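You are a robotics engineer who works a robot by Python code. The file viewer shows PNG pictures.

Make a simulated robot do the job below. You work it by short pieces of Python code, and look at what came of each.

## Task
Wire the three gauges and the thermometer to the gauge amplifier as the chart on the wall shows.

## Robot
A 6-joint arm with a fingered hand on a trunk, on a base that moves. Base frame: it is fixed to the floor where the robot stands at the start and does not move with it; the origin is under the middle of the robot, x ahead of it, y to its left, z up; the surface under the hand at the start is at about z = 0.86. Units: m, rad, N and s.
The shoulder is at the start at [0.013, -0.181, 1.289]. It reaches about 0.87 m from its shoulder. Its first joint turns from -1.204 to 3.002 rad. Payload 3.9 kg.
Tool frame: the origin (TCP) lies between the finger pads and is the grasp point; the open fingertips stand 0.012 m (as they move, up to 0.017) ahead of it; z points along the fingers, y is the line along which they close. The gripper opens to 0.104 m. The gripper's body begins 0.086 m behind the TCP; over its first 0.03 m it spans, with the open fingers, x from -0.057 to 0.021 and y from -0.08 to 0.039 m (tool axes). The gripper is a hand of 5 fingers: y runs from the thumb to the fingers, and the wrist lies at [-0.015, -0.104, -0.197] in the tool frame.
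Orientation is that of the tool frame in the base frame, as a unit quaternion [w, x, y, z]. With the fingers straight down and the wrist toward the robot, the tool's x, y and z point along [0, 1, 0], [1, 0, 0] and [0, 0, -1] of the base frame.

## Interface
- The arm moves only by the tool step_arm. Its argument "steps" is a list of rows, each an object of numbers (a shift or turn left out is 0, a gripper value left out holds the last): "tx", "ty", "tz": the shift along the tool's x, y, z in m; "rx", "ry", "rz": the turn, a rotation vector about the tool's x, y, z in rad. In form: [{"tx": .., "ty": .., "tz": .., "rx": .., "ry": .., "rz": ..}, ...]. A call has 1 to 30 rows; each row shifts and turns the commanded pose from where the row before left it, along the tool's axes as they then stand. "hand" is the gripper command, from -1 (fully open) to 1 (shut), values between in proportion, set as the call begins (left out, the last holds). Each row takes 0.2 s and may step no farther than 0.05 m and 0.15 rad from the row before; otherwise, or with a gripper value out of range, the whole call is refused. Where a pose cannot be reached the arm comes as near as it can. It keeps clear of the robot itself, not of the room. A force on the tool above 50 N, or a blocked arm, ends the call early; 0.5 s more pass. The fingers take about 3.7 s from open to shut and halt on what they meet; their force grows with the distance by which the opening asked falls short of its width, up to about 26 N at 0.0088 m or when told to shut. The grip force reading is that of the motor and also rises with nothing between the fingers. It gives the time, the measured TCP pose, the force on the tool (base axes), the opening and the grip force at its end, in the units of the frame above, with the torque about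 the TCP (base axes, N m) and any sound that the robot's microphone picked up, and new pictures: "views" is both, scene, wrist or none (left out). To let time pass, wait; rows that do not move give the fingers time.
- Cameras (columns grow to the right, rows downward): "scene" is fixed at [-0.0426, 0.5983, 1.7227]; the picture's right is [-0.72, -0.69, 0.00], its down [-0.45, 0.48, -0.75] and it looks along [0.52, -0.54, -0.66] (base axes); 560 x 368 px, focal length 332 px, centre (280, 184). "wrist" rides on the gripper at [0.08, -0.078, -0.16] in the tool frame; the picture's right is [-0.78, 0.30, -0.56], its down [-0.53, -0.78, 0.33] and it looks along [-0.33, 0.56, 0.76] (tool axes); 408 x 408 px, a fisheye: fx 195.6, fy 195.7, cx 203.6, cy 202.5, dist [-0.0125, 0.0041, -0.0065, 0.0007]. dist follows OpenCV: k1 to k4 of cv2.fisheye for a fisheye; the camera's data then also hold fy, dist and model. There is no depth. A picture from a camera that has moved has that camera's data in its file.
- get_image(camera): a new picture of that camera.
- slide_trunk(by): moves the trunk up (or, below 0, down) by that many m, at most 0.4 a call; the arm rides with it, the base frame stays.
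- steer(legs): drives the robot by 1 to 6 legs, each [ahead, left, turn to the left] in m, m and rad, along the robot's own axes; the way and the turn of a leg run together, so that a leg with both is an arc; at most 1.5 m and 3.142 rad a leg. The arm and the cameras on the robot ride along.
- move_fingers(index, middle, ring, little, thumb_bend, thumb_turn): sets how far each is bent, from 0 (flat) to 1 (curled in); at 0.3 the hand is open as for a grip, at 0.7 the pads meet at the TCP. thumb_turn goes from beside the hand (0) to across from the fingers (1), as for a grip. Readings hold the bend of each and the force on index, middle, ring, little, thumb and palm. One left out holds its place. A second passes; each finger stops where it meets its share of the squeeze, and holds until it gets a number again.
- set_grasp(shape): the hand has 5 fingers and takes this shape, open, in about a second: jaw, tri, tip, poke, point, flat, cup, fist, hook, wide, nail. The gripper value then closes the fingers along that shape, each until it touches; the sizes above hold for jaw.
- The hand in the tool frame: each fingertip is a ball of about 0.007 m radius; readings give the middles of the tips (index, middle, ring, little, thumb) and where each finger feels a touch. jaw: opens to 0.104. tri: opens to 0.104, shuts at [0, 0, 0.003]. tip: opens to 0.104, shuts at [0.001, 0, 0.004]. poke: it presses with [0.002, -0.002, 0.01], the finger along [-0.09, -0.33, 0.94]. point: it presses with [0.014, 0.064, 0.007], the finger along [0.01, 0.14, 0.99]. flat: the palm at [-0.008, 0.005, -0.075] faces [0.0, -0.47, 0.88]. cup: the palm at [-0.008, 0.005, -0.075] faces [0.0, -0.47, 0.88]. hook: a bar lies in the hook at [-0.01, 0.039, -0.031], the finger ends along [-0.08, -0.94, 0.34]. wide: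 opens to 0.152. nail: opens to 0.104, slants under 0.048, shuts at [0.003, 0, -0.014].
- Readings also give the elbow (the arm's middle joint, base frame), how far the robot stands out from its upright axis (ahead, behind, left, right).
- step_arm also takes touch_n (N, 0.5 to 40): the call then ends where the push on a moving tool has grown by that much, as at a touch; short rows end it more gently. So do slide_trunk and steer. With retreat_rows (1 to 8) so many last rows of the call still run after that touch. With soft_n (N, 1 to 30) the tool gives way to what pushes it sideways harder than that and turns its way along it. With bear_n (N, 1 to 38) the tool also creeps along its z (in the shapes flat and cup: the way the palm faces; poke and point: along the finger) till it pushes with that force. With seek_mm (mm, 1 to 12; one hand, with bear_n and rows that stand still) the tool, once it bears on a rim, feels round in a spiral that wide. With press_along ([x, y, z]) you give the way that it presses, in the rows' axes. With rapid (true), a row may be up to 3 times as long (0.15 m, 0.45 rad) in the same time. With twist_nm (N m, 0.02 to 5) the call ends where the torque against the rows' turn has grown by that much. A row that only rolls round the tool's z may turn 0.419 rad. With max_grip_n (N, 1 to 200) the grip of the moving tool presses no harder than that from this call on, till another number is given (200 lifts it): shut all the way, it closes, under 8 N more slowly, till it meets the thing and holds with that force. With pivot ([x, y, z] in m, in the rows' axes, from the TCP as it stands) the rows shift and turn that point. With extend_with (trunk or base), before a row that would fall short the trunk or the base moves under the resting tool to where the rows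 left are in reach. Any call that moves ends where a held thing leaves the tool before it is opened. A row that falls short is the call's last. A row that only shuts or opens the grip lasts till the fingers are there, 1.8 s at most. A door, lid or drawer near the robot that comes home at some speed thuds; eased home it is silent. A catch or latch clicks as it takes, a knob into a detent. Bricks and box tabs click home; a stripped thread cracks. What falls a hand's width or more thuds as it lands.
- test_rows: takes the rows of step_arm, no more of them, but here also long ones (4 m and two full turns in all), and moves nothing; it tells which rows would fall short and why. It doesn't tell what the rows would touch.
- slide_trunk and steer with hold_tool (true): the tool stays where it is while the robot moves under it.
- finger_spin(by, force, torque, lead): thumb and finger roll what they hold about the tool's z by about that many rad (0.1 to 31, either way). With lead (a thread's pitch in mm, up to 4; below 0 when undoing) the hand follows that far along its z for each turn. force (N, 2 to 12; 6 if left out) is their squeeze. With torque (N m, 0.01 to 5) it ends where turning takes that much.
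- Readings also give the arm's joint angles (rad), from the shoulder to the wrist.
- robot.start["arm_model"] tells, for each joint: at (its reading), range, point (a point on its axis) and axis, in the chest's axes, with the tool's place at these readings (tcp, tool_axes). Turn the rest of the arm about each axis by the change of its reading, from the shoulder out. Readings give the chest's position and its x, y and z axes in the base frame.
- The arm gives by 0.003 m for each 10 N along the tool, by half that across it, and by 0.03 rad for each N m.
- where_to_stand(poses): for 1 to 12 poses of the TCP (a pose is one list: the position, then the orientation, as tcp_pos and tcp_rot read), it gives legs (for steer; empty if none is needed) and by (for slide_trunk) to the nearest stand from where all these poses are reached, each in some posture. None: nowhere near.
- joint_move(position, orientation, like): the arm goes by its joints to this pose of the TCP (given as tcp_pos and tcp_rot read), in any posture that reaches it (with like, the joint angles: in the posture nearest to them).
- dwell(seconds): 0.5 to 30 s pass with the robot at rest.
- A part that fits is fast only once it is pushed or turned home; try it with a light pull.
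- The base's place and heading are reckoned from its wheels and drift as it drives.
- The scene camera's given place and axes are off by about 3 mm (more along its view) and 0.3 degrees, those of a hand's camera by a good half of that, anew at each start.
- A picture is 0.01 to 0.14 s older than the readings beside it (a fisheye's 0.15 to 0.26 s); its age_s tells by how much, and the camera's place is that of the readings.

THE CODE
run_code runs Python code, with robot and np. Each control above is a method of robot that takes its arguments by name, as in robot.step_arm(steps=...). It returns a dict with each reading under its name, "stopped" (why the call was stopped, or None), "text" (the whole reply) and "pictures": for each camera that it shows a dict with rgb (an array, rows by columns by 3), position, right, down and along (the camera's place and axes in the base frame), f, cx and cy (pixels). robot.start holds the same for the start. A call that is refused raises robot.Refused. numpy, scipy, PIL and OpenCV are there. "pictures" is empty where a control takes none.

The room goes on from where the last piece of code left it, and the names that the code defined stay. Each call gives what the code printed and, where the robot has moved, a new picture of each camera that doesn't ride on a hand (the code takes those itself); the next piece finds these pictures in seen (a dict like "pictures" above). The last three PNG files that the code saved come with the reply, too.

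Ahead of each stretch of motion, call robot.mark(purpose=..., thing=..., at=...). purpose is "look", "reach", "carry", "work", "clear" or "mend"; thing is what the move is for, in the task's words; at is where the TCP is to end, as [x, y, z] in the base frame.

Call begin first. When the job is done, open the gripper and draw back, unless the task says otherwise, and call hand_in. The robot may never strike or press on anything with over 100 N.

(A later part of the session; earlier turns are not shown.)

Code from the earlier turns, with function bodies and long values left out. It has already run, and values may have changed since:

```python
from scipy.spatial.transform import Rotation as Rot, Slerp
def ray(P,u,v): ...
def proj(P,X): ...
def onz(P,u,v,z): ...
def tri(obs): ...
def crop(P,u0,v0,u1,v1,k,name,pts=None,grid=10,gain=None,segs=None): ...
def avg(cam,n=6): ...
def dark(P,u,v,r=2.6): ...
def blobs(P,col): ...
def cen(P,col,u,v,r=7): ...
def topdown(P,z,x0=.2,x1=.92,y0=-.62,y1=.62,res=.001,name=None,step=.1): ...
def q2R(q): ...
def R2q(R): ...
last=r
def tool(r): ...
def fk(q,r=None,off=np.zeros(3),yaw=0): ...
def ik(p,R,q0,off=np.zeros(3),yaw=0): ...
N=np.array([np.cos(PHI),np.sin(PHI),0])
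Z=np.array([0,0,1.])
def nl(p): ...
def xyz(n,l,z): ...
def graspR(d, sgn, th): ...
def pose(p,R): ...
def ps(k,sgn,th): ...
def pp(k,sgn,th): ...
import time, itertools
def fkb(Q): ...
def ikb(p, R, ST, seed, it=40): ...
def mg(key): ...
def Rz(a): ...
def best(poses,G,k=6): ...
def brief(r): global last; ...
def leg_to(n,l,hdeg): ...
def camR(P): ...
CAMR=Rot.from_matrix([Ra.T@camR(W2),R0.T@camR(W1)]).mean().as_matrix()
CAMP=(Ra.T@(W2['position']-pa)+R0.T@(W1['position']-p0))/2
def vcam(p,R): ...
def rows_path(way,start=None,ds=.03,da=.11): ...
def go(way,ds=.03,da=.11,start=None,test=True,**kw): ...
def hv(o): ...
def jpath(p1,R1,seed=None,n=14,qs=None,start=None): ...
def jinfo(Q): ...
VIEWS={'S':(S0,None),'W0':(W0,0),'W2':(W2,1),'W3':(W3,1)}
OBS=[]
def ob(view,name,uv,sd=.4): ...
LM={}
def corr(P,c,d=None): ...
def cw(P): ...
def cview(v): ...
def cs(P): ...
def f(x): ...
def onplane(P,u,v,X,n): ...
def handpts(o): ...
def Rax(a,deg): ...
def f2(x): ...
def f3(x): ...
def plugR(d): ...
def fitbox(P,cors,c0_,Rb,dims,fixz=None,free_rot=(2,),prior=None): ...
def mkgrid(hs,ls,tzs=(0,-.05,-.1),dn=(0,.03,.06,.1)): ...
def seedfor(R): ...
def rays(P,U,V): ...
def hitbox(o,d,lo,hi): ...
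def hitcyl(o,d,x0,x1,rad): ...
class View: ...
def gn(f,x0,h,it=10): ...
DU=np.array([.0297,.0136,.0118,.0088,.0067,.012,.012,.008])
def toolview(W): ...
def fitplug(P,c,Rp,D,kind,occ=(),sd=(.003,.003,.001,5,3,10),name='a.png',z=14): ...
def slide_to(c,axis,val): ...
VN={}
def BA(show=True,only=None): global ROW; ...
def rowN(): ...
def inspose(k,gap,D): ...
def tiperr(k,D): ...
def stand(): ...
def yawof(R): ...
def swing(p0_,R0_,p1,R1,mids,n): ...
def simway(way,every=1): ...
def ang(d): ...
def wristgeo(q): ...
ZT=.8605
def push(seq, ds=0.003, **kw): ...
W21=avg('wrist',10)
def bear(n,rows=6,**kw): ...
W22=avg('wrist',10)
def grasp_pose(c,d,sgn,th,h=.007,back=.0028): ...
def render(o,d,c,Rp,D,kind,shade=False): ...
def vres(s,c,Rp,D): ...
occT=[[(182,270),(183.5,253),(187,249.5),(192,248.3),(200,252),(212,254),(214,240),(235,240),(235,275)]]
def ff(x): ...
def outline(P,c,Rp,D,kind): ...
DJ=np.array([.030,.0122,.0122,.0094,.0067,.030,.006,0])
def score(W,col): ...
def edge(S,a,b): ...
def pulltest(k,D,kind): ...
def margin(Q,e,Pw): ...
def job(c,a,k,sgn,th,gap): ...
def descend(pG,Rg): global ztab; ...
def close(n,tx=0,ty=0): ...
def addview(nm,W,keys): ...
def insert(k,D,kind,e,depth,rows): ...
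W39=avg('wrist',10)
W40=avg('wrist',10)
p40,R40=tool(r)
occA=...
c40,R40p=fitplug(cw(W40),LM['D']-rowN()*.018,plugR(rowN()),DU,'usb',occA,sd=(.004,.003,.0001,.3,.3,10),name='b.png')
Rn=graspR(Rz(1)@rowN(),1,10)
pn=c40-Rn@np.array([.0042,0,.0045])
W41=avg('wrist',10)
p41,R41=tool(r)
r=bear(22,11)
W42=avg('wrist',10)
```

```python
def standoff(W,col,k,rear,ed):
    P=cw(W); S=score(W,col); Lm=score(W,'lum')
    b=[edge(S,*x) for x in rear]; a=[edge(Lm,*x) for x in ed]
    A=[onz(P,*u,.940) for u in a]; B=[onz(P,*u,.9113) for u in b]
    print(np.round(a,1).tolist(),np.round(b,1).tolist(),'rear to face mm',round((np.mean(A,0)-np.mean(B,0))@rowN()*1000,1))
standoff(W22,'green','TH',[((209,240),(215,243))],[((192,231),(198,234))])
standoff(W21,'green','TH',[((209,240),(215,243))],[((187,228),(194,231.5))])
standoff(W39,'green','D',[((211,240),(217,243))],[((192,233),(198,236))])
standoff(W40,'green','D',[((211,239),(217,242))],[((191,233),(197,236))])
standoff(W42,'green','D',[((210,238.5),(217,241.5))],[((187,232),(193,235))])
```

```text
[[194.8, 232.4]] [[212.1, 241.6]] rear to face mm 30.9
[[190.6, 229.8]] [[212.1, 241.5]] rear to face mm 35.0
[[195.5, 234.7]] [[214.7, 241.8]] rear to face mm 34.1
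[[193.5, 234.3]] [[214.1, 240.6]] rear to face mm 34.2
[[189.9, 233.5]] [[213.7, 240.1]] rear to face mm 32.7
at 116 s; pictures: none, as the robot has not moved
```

```python
p,R=tool(last)
r=brief(robot.step_arm(steps=[{'ty':-.0014,'rz':.02}]*3+[{}]*3,bear_n=21,press_along=(R.T@rowN()).tolist())); print(r['fingertips'])
time.sleep(.4); W43=avg('wrist',10); crop(W43,160,205,232,265,14,'b.png',gain=(0,200),grid=5,segs=outline(cw(W43),LM['D']-rowN()*.015,plugR(rowN()),DU,'usb'))
standoff(W43,'green','D',[((209,237.5),(217,240.5))],[((185,231),(195,236))])
```

```text
t 117.1 stop None nl [ 0.7146 -0.1703  0.908 ] F(nlz) [-17.7  -4.4   1.7] T [-0.01  0.04 -0.17] open 0.01 ff 24.0 [15.3, 12.7, 0.0, 0.0, 21.4, 0.0] idx [0.0079, 0.0098, 0.0032] th [-0.0079, -0.0122, 0.0009] q [0.517, 0.475, 0.0, 0.981, -0.257, -1.548, 1.841]
    mean force : [-16.12, -5.53, 0.93]
    touch : [[0.0083, 0.0069, 0.0034], [-0.0099, 0.008, 0.0026], None, None, [-0.008, -0.0082, 0.0011]]
    joints allow a turn about the tool's z of : [0.524, -2.793]
    heard : snap
[[0.0079, 0.0098, 0.0032], [-0.0099, 0.012, 0.0045], [-0.0244, -0.0049, -0.0653], [-0.0373, -0.0048, -0.0711], [-0.0079, -0.0122, 0.0009]]
[[194.8, 235.9]] [[214.6, 239.6]] rear to face mm 30.0
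at 117 s; pictures: scene, b.png
```

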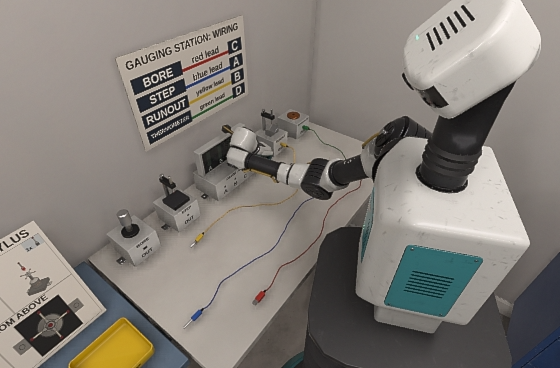

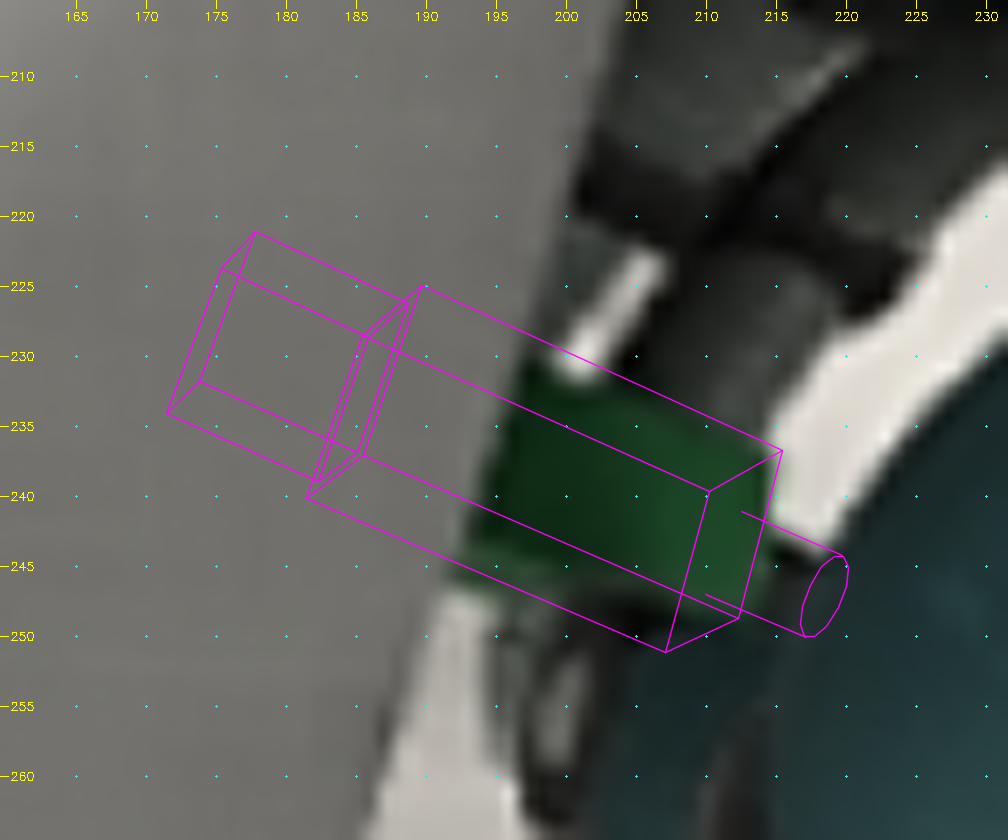

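```python
def pulltest(k,D,kind,lat=0):
    f0=np.array(last['force'])@rowN(); d=-f0/1700
    r=push([(-d,lat,0)],ds=.003); f1=np.array(r['force'])@rowN()
    if f1<1.8:
        kk=np.clip((f1-f0)/d,1300,2500); r=push([(-min(.005,(2.6-f1)/kk),0,0)],ds=.003)
    time.sleep(.4); W=avg('wrist',10); crop(W,160,208,232,268,14,'b.png',gain=(0,200),grid=5,segs=outline(cw(W),LM[k]-rowN()*.015,plugR(rowN()),D,kind))
    return r,W
r,W44=pulltest('D',DU,'usb',lat=-.004)
standoff(W44,'green','D',[((207,236.5),(217,240.5))],[((187,231),(198,236))])
P=cview('W34'); a=onz(P,44,197,ZT+.0065); b=onz(P,99,222,ZT+.0065)
cY,RY=fitplug(P,onz(P,78,212.5,ZT+.0065),plugR((a-b)/np.linalg.norm(a-b)),DJ,'jack',sd=(.003,.003,.0001,.3,.3,10),name='a.png'); print(nl(cY),ang(RY[:,0]),ang(a-b))
```

```text
t 118.2 stop None nl [ 0.7136 -0.1693  0.9089] F(nlz) [-2.1 -0.9  0.6] T [-0.02  0.    0.  ] open 0.0099 ff 23.8 [10.7, 11.9, 0.0, 0.1, 21.1, 0.0] idx [0.0093, 0.0099, 0.0031] th [-0.0069, -0.0121, 0.0009] q [0.48, 0.485, 0.0, 1.04, -0.236, -1.566, 1.841]
    touch : [[0.009, 0.0062, 0.0028], [-0.0093, 0.008, 0.0029], None, None, [-0.0073, -0.0079, 0.0025]]
    joints allow a turn about the tool's z of : [0.698, -2.967]
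t 118.8 stop None nl [ 0.7136 -0.1668  0.9096] F(nlz) [ 3.1 -2.2  0.1] T [-0.02  0.03 -0.01] open 0.0104 ff 24.1 [10.6, 12.5, 0.0, 0.0, 21.7, 0.0] idx [0.0083, 0.0113, 0.0024] th [-0.0058, -0.0117, 0.0009] q [0.469, 0.487, 0.0, 1.061, -0.232, -1.573, 1.845]
    touch : [[0.0092, 0.0069, 0.0022], [-0.0104, 0.0089, 0.0038], None, None, [-0.0063, -0.0079, 0.0005]]
    joints allow a turn about the tool's z of : [0.698, -2.967]
[[192.5, 233.5]] [[213.1, 238.9]] rear to face mm 30.1
dx mm [-0.5  0.1 -0.3] roll,pitch,yaw [0.  1.8 0.3] sd [0.  0.  0.1 0.3 0.3 0.1] rms 0.73
[0.6517 0.2035 0.8667] 99.02290519920084 98.6929848243027
at 119 s; pictures: scene, b.png, a.png
```

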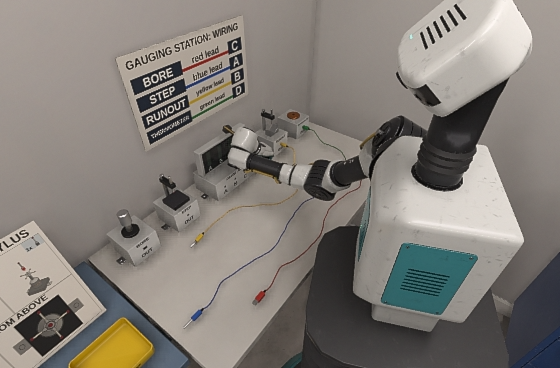

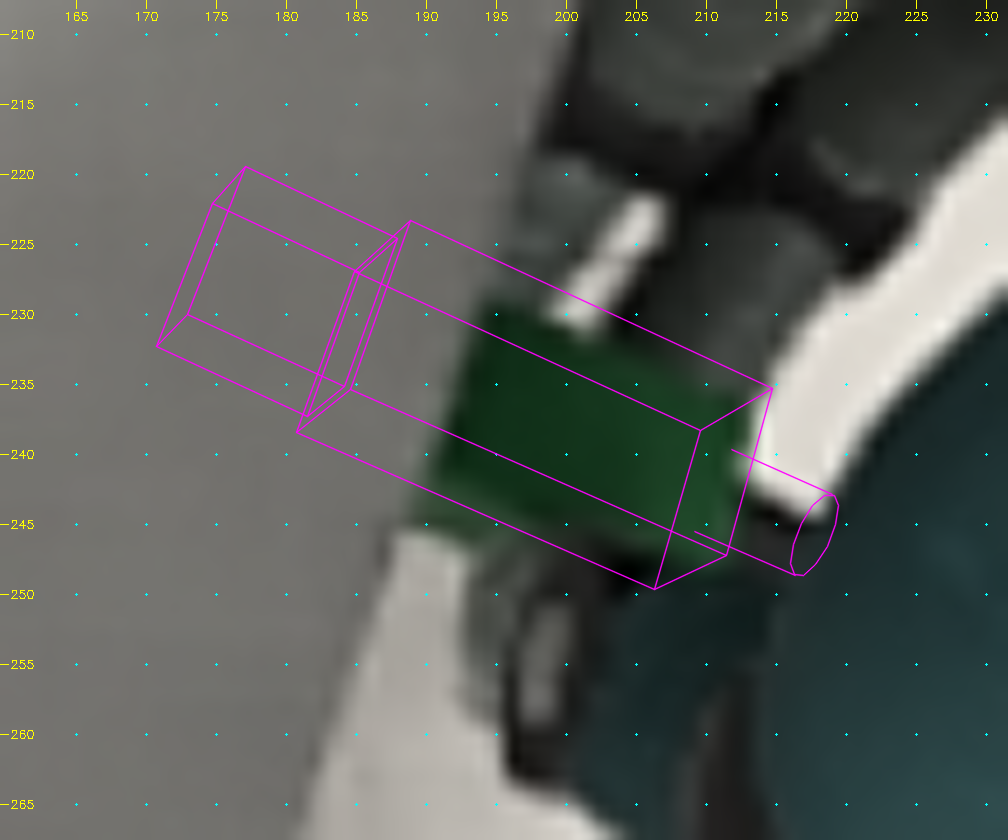

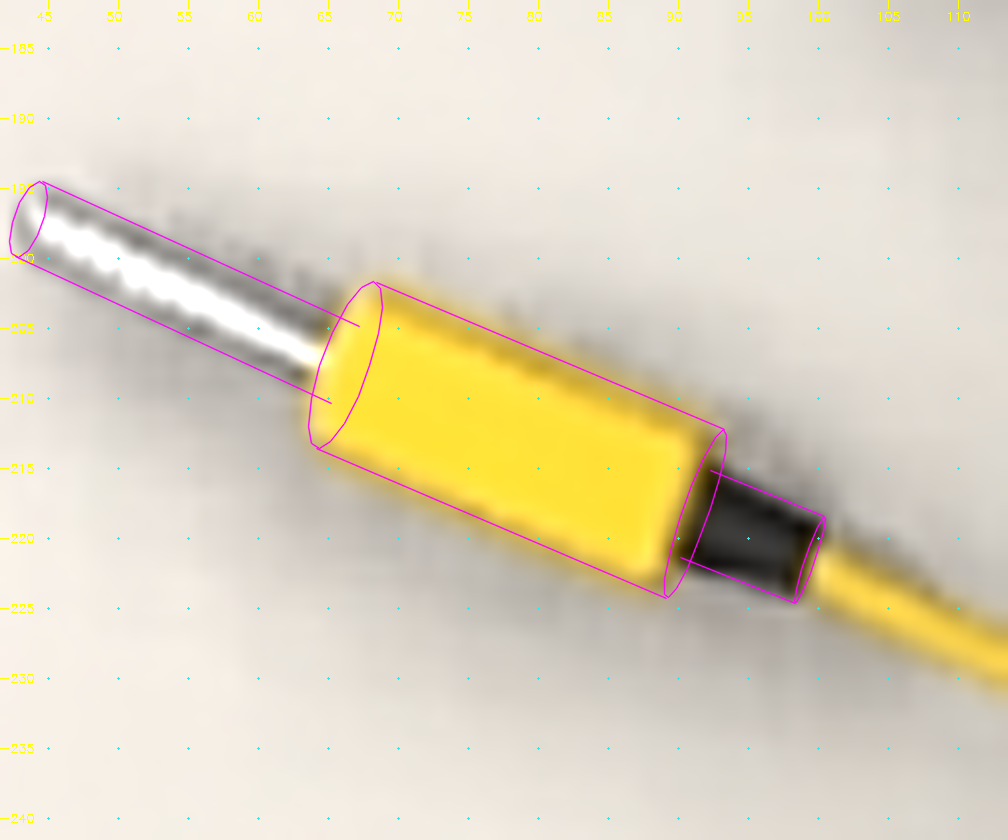

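```python
def release(thing,o=.021):
    pc,Rc=tool(last); robot.mark(purpose='clear',thing=thing,at=(pc+xyz(-.008,0,.024)).tolist())
    r=brief(robot.step_arm(steps=[{}],hand=hv(o))); assert max(r['finger forces'])<3 and r['opening']>.016
    pc,Rc=tool(last); return pc+xyz(-.008,0,.024),Rc
dY=Rz(99)@N; pY,RYg=grasp_pose(cY,dY,1,6,back=.004)
pu,Rc=release('green lead, plug in amplifier socket D')
way=[(pu,Rc,.013)]+swing(pu,Rc,pY+.028*Z,RYg,[xyz(.66,-.15,.97),xyz(.645,.18,.97)],18)
robot.mark(purpose='reach',thing='yellow lead, left plug',at=pY.tolist())
t=go(way,ds=.05,da=.15,test='only')
if 'every row' in t['text']:
    r=go(way,ds=.05,da=.15,test=False,hand=hv(.025),max_grip_n=10); print(r['fingertips'])
    time.sleep(.4); W45=avg('wrist',14)
    crop(W45,0,0,408,408,3,'a.png',grid=20,pts=proj(cw(W45),[LM[k] for k in ['STEP','BORE']]))
    cY2,RY2=fitplug(cw(W45),cY,plugR(dY),DJ,'jack',occT,sd=(.003,.003,.0001,.2,.1,10),name='b.png'); print(nl(cY2),ang(RY2[:,0]))
```

```text
t 119.9 stop None nl [ 0.7109 -0.1673  0.9094] F(nlz) [-0.  -0.1  0.5] T [ 0.02 -0.02  0.02] open 0.0204 ff 0.0 [0.0, 0.0, 0.1, 0.0, 0.1, 0.0] idx [0.0091, 0.0176, 0.005] th [-0.0033, -0.0188, 0.0034] q [0.466, 0.487, 0.0, 1.063, -0.23, -1.574, 1.843]
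    mean force : [1.42, -0.13, 0.03]
    joints allow a turn about the tool's z of : [0.698, -2.967]
20 rows; every row is in reach
fingertips at the last pose, as now bent (base frame): [[0.64, 0.284, 0.896], [0.645, 0.267, 0.895], [0.629, 0.239, 0.957], [0.631, 0.226, 0.962], [0.609, 0.263, 0.896]]
t 124.3 stop None nl [0.6542 0.1973 0.899 ] F(nlz) [-0.  -0.9  0.1] T [0.   0.02 0.03] open 0.024 ff 0.0 [0.1, 0.1, 0.1, 0.0, 0.0, 0.0] idx [0.0083, 0.0199, 0.0041] th [0.0, -0.0202, 0.0032] q [0.293, -0.035, 0.0, 1.571, -0.115, -1.211, 0.295]
    joints allow a turn about the tool's z of : [2.094, -2.094]
[[0.0083, 0.0199, 0.0041], [-0.0085, 0.0188, 0.0035], [-0.0256, -0.0075, -0.0551], [-0.0373, -0.0091, -0.062], [0.0, -0.0202, 0.0032]]
dx mm [ 0.9  1.  -0.1] roll,pitch,yaw [-0.  -0.1  0.3] sd [0.1 0.1 0.1 0.2 0.1 0.2] rms 0.72
[0.6506 0.2043 0.8666] 99.29649359713747
at 124 s; pictures: scene, a.png, b.png
```

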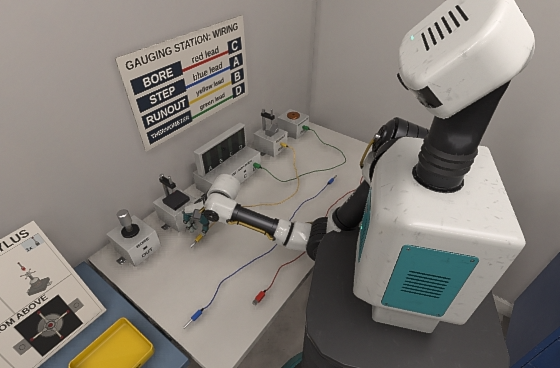

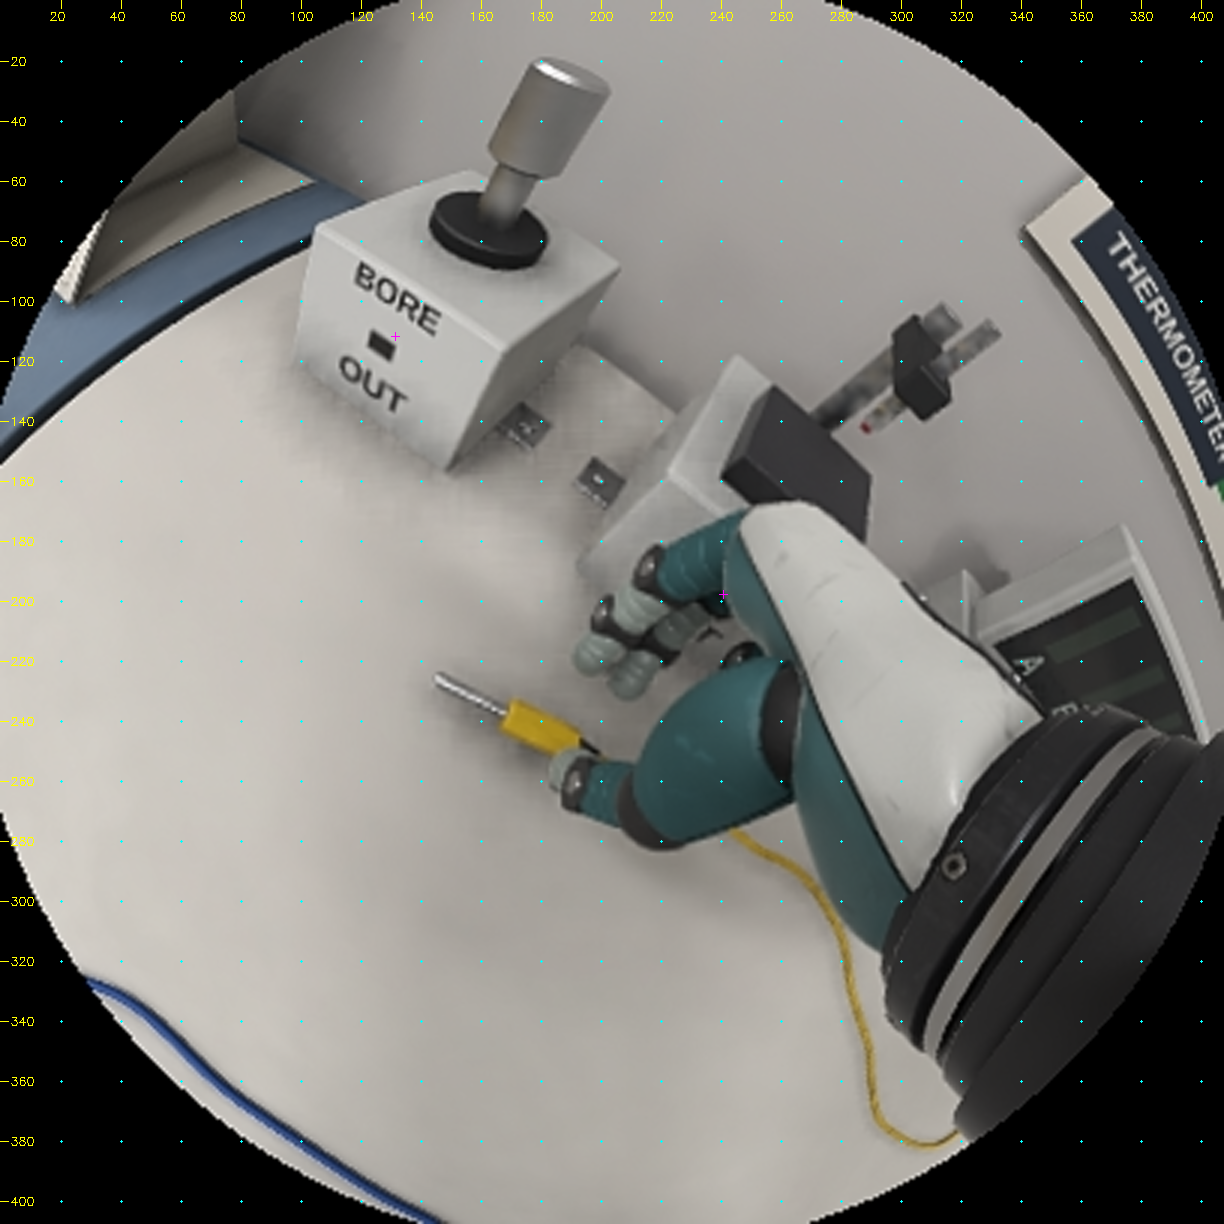

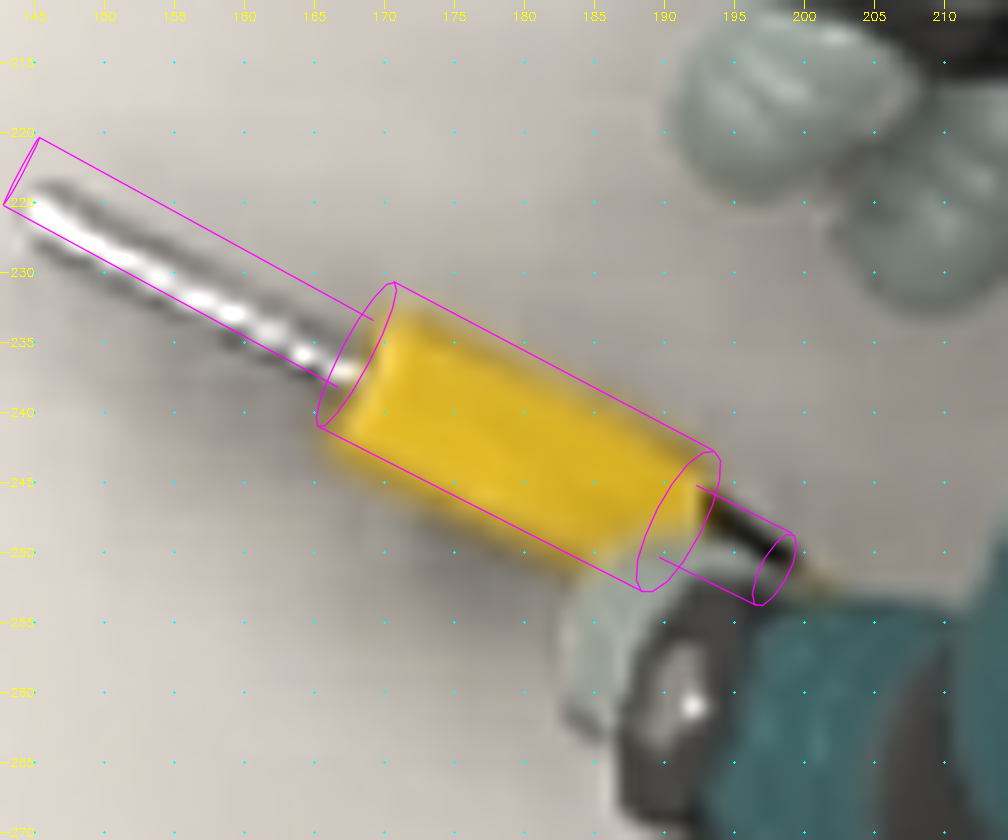

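```python
CUR=4
o=addview('W45',W45,[('BORE',(126.7,114.5))]); ob('W45','borBR',(148,157.3),.8); ob('W45','borTR',(167,116),.8); ob('W45','stpTL',(222.7,158),.8); ob('W45','stpBL',(191.5,188),1.2)
BA(only=['B','STEP','BORE'])
def initjack(P,tip,cen_,z):
    a=onz(P,*tip,z); c=onz(P,*cen_,z); d=a-c; return c,plugR(d/np.linalg.norm(d))
P=cw(W45); cY2,RY2=fitplug(P,*initjack(P,(144,225.7),(180,242.7),ZT+.0065),DJ,'jack',occT,sd=(.003,.003,.0001,.2,.1,10),name='b.png'); print(nl(cY2),ang(RY2[:,0]))
pY,RYg=grasp_pose(cY2,Rz(ang(RY2[:,0]))@N,1,6,back=.0045)
robot.mark(purpose='reach',thing='yellow lead, left plug',at=pY.tolist())
r=descend(pY,RYg); p46,R46=tool(r)
time.sleep(.4); W46=avg('wrist',12)
c46,R46t=fitplug(toolview(W46),np.r_[(R46.T@(cY2-p46))[:2],.0068],R46.T@RY2,DJ,'jack',occT,sd=(.003,.003,.0001,.2,.1,10),name='a.png'); print(c46,R46t[:,0])
```

```text
W45 BORE [126.57 114.81] vs [131.34 111.55]
W0 {'thBL': (-0.8, 1.5)}
W7 {'RUN': (-0.0, -0.5), 'D': (-0.0, 1.0)}
W10 {'runBL': (-1.2, 1.6)}
W16 {'thTL': (1.8, -0.8)}
W28 {'runBR': (-2.1, -2.0)}
W33 {'stpTR': (-0.7, 1.5)}
mount [ 0.0014  0.0003 -0.0008 -0.0029  0.0026 -0.003 ] [0.0004 0.0004 0.0006 0.0014 0.0012 0.0013] row 1.18 [0.7233 0.9056] table z 0.8633
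B [ 0.7247 -0.0569  0.9056] [3.  1.  0.6]
STEP [0.7197 0.1773 0.9056] [1.4 0.8 0.7]
BORE [0.7161 0.3459 0.9053] [0.8 0.8 0.7]
dx mm [ 0.6  0.3 -0.1] roll,pitch,yaw [-0.  -0.1 -0.9] sd [0.1 0.1 0.1 0.2 0.1 0.1] rms 0.66
[0.6495 0.2041 0.8669] 101.45271639028782
t 126.8 stop stopped in row 9: the force on the tool changed by as much as was asked; the commanded pose now lies on the row's line, as far along as the tool got nl [0.6488 0.2005 0.8725] F(nlz) [-0.6 -1.6  0.7] T [-0.02 -0.02 -0.02] open 0.0243 ff 0.2 [0.0, 1.0, 0.0, 0.0, 0.0, 0.1] idx [0.0083, 0.0199, 0.0041] th [0.0, -0.0202, 0.0032] q [0.272, -0.031, 0.0, 1.52, -0.089, -1.138, 0.265]
    touch : [None, [-0.0133, 0.0173, 0.0121], None, None, None]
    joints allow a turn about the tool's z of : [1.92, -1.92]
    stopped in row 9 : the force on the tool changed by as much as was asked; the commanded pose now lies on the row's line, as far along as the tool got
[array([0.6666, 0.2129, 0.8693]), array([0.6688, 0.1962, 0.8681]), array([0.6289, 0.197 , 0.8693])]
dx mm [-1.1 -1.  -0. ] roll,pitch,yaw [ 0.   0.1 -0.4] sd [0.1 0.1 0.1 0.2 0.1 0.1] rms 0.67
[0.0016 0.0025 0.0067] [0.9943 0.001  0.1069]
at 127 s; pictures: scene, t.png, b.png, a.png
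```

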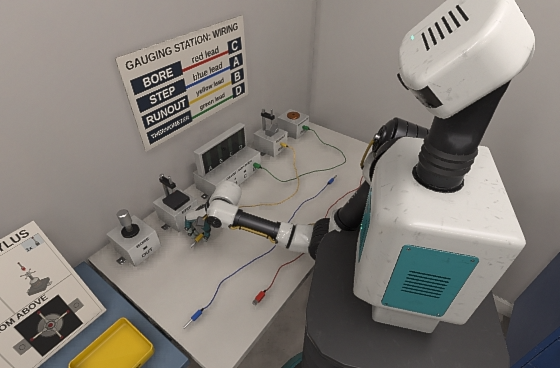

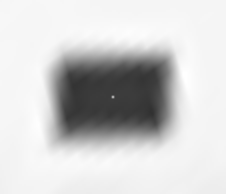

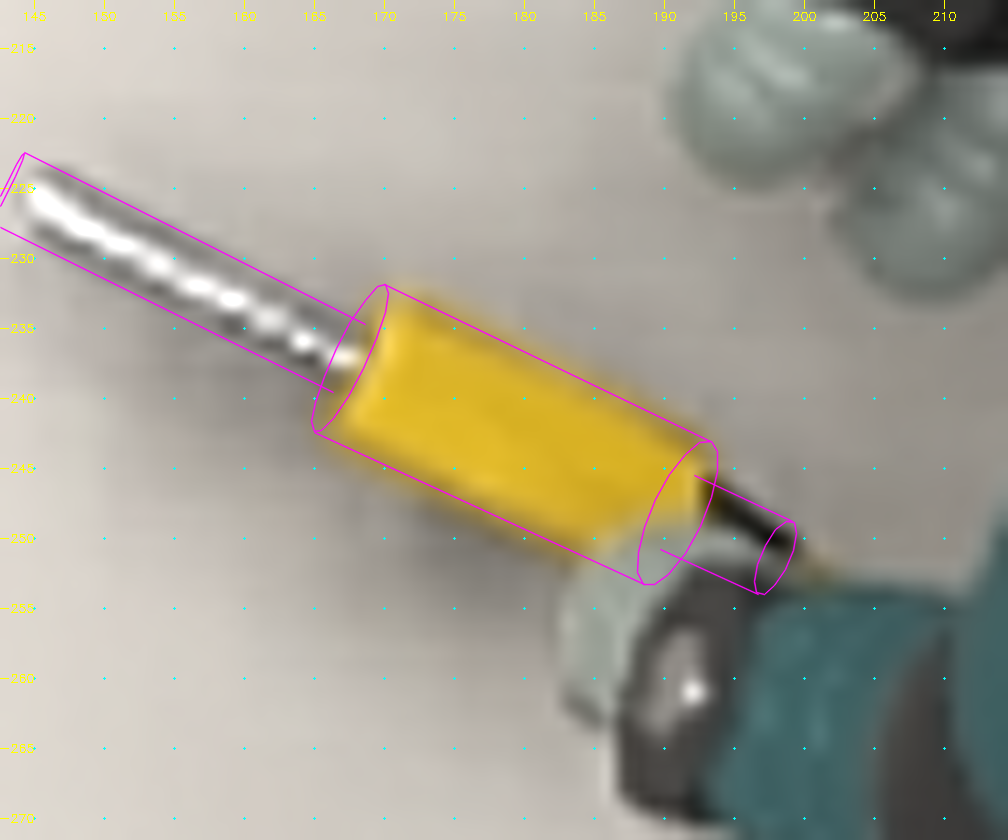

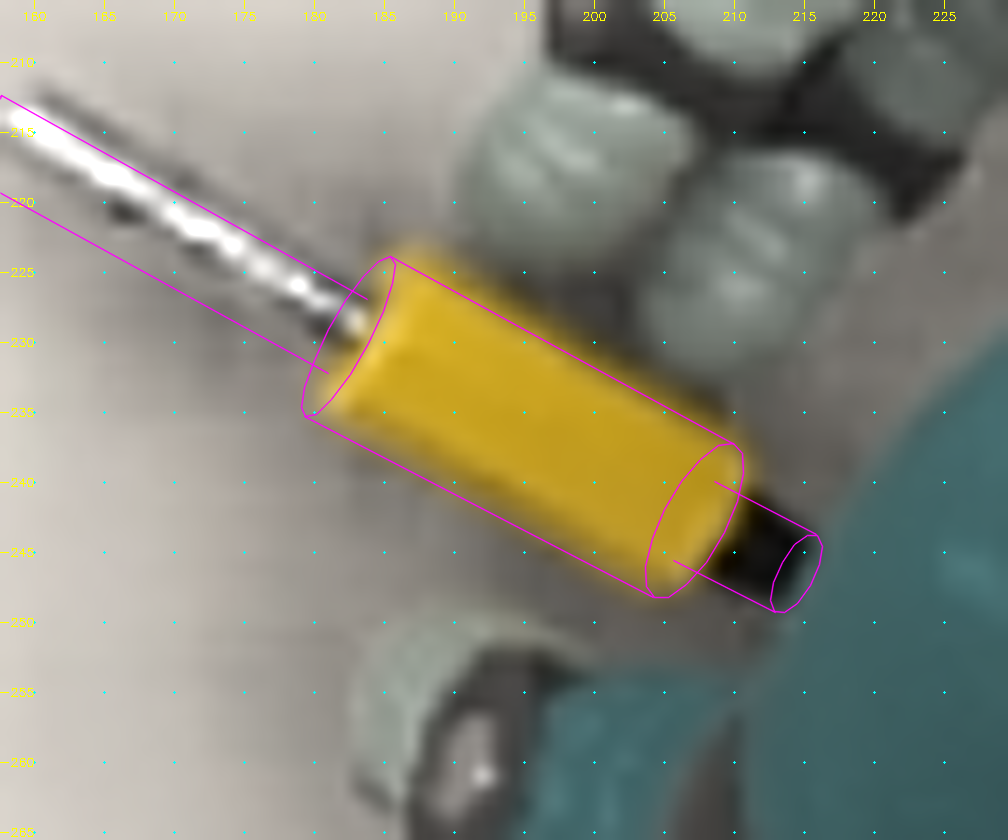

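```python
o=addview('W46',W46,['BORE'])
r=brief(robot.step_arm(steps=[{'tx':-.0022,'ty':.0028}]))
r=close(10); p47,R47=tool(r); time.sleep(.4); W47=avg('wrist',16)
o=addview('W47',W47,['BORE'])
crop(W47,145,200,225,265,13,'b.png',gain=(0,220),grid=5,segs=outline(toolview(W47),np.array([.0038,0,.0066]),R46t,DJ,'jack'))
```

```text
W46 BORE [146.2   95.81] vs [139.84  98.69]
t 127.4 stop None nl [0.652  0.1979 0.8726] F(nlz) [0.1 0.5 1.7] T [-0.02 -0.01 -0.02] open 0.0242 ff 0.1 [0.0, 1.6, 0.0, 0.1, 0.0, 0.1] idx [0.0083, 0.0199, 0.0041] th [0.0, -0.0202, 0.0032] q [0.279, -0.024, 0.0, 1.511, -0.082, -1.134, 0.265]
    touch : [None, [-0.0142, 0.0176, 0.0117], None, None, None]
    joints allow a turn about the tool's z of : [1.92, -1.92]
t 128.6 stop None nl [0.6515 0.1992 0.8711] F(nlz) [0.3 0.6 2.8] T [ 0.01 -0.05 -0.04] open 0.0101 ff 9.9 [4.9, 5.1, 0.0, 0.0, 8.9, 0.1] idx [0.0098, 0.0121, 0.004] th [0.0001, -0.0118, 0.0033] q [0.279, -0.024, 0.0, 1.508, -0.082, -1.131, 0.265]
    mean force : [0.87, -0.1, 2.5]
    touch : [[0.0095, 0.0072, 0.0049], [-0.0088, 0.0077, 0.0051], None, None, [0.0009, -0.0078, 0.0044]]
    joints allow a turn about the tool's z of : [1.92, -1.92]
[[0.0098, 0.0121, 0.004], [-0.0086, 0.0118, 0.0029], [-0.0254, -0.0074, -0.0573], [-0.0357, -0.0085, -0.0634], [0.0001, -0.0118, 0.0033]]
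W47 BORE [143.25  96.21] vs [137.24  98.04]
at 129 s; pictures: scene, t.png, b.png
```

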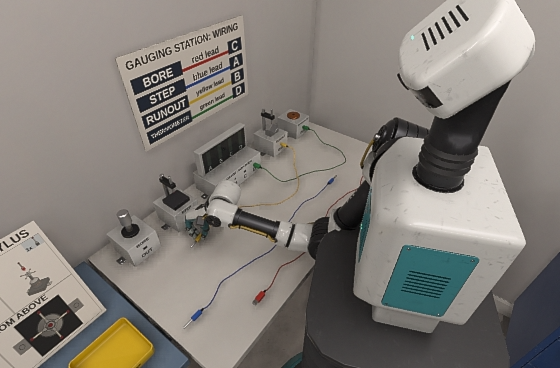

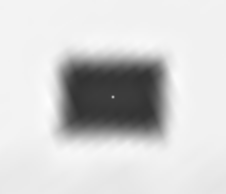

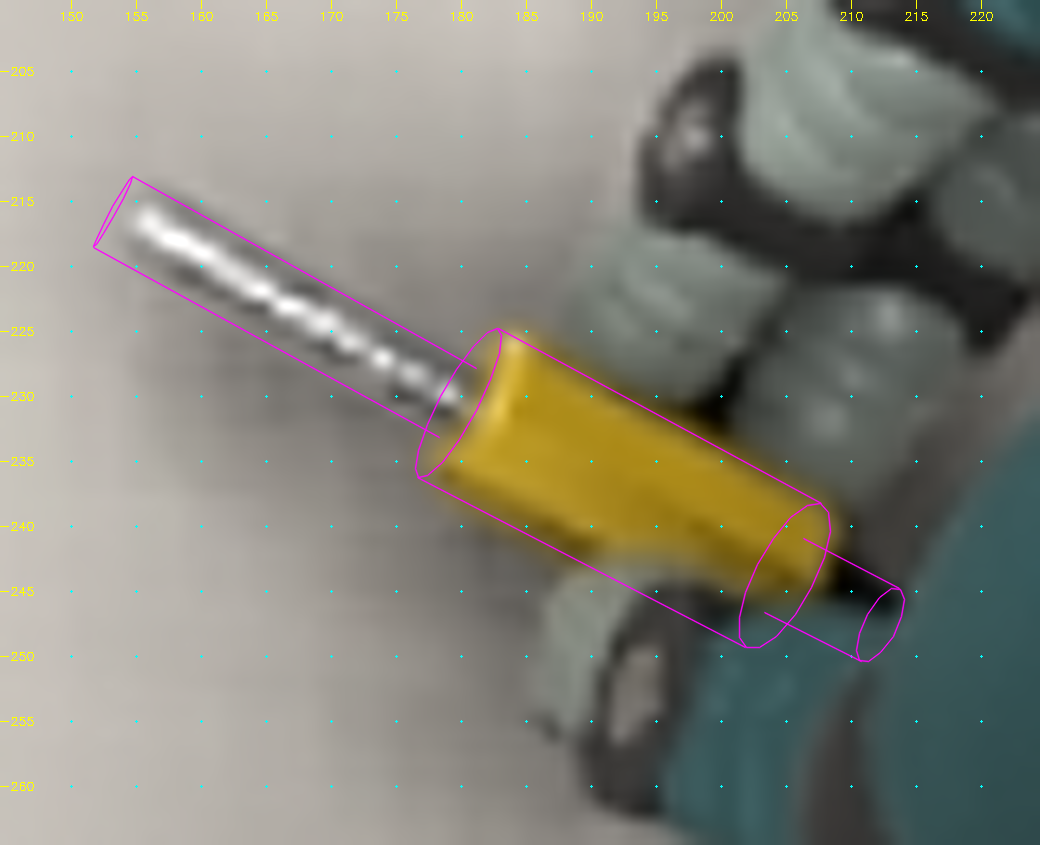

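```python
OBS[:]=[o for o in OBS if o[0]!='W45']; VIEWS.pop('W45')
cP=np.array([.0032,0,.0064]); RP=R46t
pB,RB=inspose('B',.012,DJ)
robot.mark(purpose='carry',thing='yellow lead, plug to amplifier socket B',at=inspose('B',-.03,DJ)[0].tolist())
pu=p47+xyz(-.002,0,.016)
way=[(pu,R47,.009)]+swing(pu,R47,xyz(.645,-.04,.915),Rz(15)@RB,[xyz(.64,.19,.925),xyz(.62,.04,.925)],15)
t=go(way,ds=.05,da=.15,test='only')
if 'every row' in t['text']:
    r=go(way,ds=.05,da=.15,test=False); print(r['fingertips'])
    time.sleep(.4); W48=avg('wrist',16)
    crop(W48,0,0,408,408,3,'a.png',grid=20,pts=proj(cw(W48),[LM[k] for k in ['A','B','C','D','ampBR','ampTR']]))
    crop(W48,145,200,225,265,13,'b.png',gain=(0,220),grid=5,segs=outline(toolview(W48),cP,RP,DJ,'jack'))
    p,R=tool(r); print('cam vs tcp',W48['position']-(p+R@CAMP),Rot.from_matrix(camR(W48).T@R@CAMR).as_rotvec())
```

```text
17 rows; every row is in reach
fingertips at the last pose, as now bent (base frame): [[0.661, 0.026, 0.913], [0.645, 0.019, 0.912], [0.616, 0.027, 0.971], [0.605, 0.024, 0.975], [0.643, 0.044, 0.913]]
t 132.5 stop None nl [ 0.6474 -0.0413  0.9156] F(nlz) [-0.7  0.4  0.2] T [-0.   -0.01  0.01] open 0.0088 ff 9.8 [5.4, 3.7, 0.0, 0.1, 8.9, 0.0] idx [0.0086, 0.0114, 0.0041] th [0.0001, -0.0118, 0.0033] q [0.271, 0.264, 0.0, 1.511, -0.407, -1.719, 1.592]
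    touch : [[0.0081, 0.0077, 0.0048], [-0.0093, 0.0067, 0.0036], None, None, [0.0004, -0.0068, 0.0042]]
    joints allow a turn about the tool's z of : [0.698, -3.665]
[[0.0086, 0.0114, 0.0041], [-0.0089, 0.0122, 0.0033], [-0.0255, -0.0049, -0.0657], [-0.0373, -0.0064, -0.071], [0.0001, -0.0118, 0.0033]]
cam vs tcp [-0.002   0.0025  0.0006] [0.0008 0.0005 0.0053]
at 132 s; pictures: scene, a.png, b.png
```

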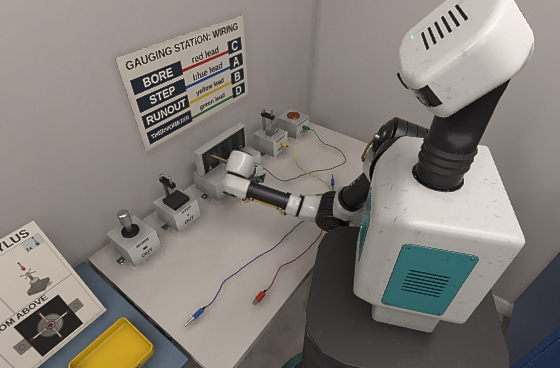

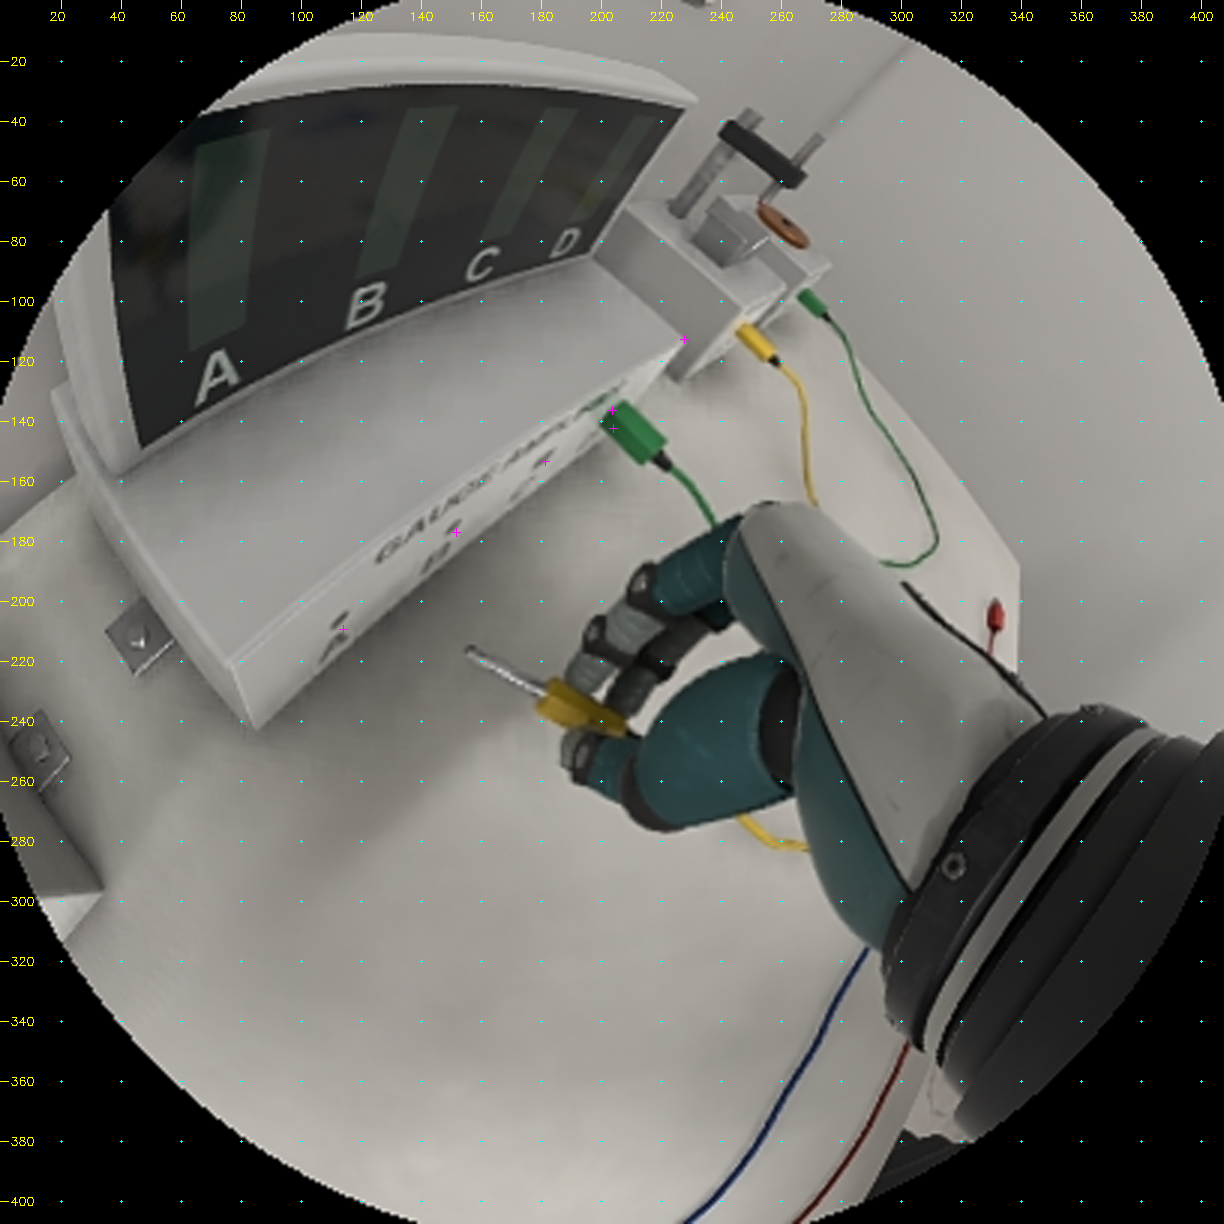

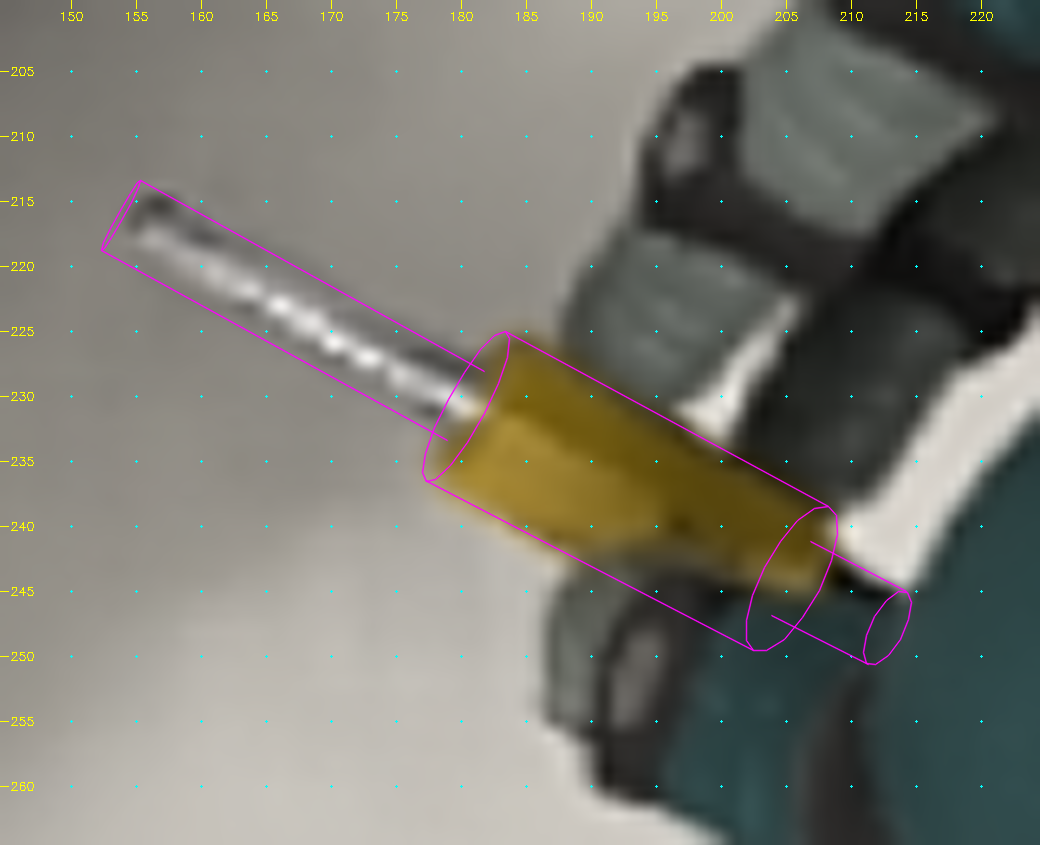

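```python
def sync(W,vn=None):
    global last
    if vn is not None: W=corr(W,vn)
    R=camR(W)@CAMR.T; R=Rot.from_matrix(R).as_matrix(); p=W['position']-R@CAMP; print('sync by',nl(p-last['tcp_pos']))
    last=dict(last); last['tcp_pos']=p.tolist(); last['tcp_rot']=R2q(R)
o=addview('W48',W48,[('A',(112.5,206.3)),('B',(150.5,175.3)),('C',(180.5,152.5))]); ob('W48','ampTR',(228,111.5),.8); ob('W48','runBL',(226.3,127),.8); ob('W48','stpTR',(34.5,296),.8); ob('W48','stpBR',(21,313),1)
ob('W48','ampBL',(85,243),.7); ob('W48','ampTL',(76.5,221),.7); ob('W37','ampBL',(30,265.7),.8); ob('S','ampBL',(218,200.3),.6); ob('S','ampTL',(215.3,185.5),.6); ob('W0','ampTL',(49.5,82.5),.7); ob('W28','ampTL',(275.3,105.5),.8)
BA(only=['A','B','C','ampTL','ampBL','BORE']); sync(W48,VN['W48'])
pB,RB=inspose('B',.012,DJ); pA,_=inspose('B',.022,DJ)
r=go([(pA,RB,.010),(pB,RB,.005)],da=.09,test=False); print(r['fingertips'])
time.sleep(.6); W49=avg('wrist',16); e=tiperr('B',DJ); sync(W49); e=tiperr('B',DJ)
crop(W49,145,200,225,265,13,'b.png',gain=(0,220),grid=5,segs=outline(toolview(W49),cP,RP,DJ,'jack'))
crop(W49,60,100,260,320,5,'a.png',pts=proj(cw(W49),[LM[k] for k in ['A','B','ampTR','ampTL','ampBL']]),segs=outline(cw(W49),LM['D']-rowN()*.015,plugR(rowN()),DU,'usb'))
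```

```text
W48 A [112.76 206.28] vs [114.09 209.49]
W48 B [150.43 175.44] vs [151.57 176.99]
W48 C [180.55 152.76] vs [181.29 153.25]
W0 {'thBL': (-0.8, 1.5)}
W7 {'RUN': (-0.0, -0.5), 'D': (-0.0, 0.9)}
W10 {'runBL': (-1.3, 1.6)}
W16 {'thTL': (1.8, -0.9)}
W28 {'runBR': (-2.1, -2.0)}
W33 {'stpBR': (-8.9, -4.7), 'stpTR': (-0.4, 2.6)}
W48 {'stpTR': (-29.7, 0.1), 'stpBR': (5.5, -4.0)}
mount [ 0.0013  0.0003 -0.0009 -0.0029  0.0028 -0.0027] [0.0004 0.0004 0.0006 0.0014 0.0012 0.0013] row 0.18 [0.7268 0.9056] table z 0.8634
A [ 0.7272 -0.0026  0.9055] [0.5 0.5 0.6]
B [ 0.7271 -0.0578  0.9055] [0.6 0.6 0.6]
C [ 0.7271 -0.1129  0.9057] [0.7 0.6 0.6]
ampTL [0.7297 0.0372 0.9369] [0.9 0.7 1.8]
ampBL [0.7276 0.0383 0.8639] [0.7 0.8 1.2]
BORE [0.7256 0.3451 0.9054] [0.7 0.7 0.7]
sync by [-0.0018  0.0027  0.001 ]
t 134.1 stop None nl [ 0.6661 -0.0609  0.9102] F(nlz) [ 0.  -0.7 -0.8] T [ 0.01 -0.01 -0.01] open 0.0088 ff 9.4 [5.4, 3.8, 0.0, 0.0, 8.9, 0.0] idx [0.0086, 0.0114, 0.0041] th [0.0001, -0.0118, 0.0033] q [0.417, 0.278, 0.0, 1.269, -0.41, -1.784, 1.826]
    touch : [[0.0083, 0.0072, 0.005], [-0.0093, 0.0072, 0.0034], None, None, [-0.0002, -0.007, 0.0039]]
    joints allow a turn about the tool's z of : [1.222, -4.189]
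[[0.0086, 0.0114, 0.0041], [-0.0089, 0.0122, 0.0033], [-0.0255, -0.0049, -0.0657], [-0.0373, -0.0064, -0.071], [0.0001, -0.0118, 0.0033]]
tip in socket frame mm [-12.1  -3.1  -1.1] angles [-0.3 -0.3 -0.2]
sync by [-0.0002  0.0016  0.0018]
tip in socket frame mm [-12.4  -1.4   0.5] angles [-0.3 -0.2 -0.1]
at 134 s; pictures: scene, t.png, b.png, a.png
```

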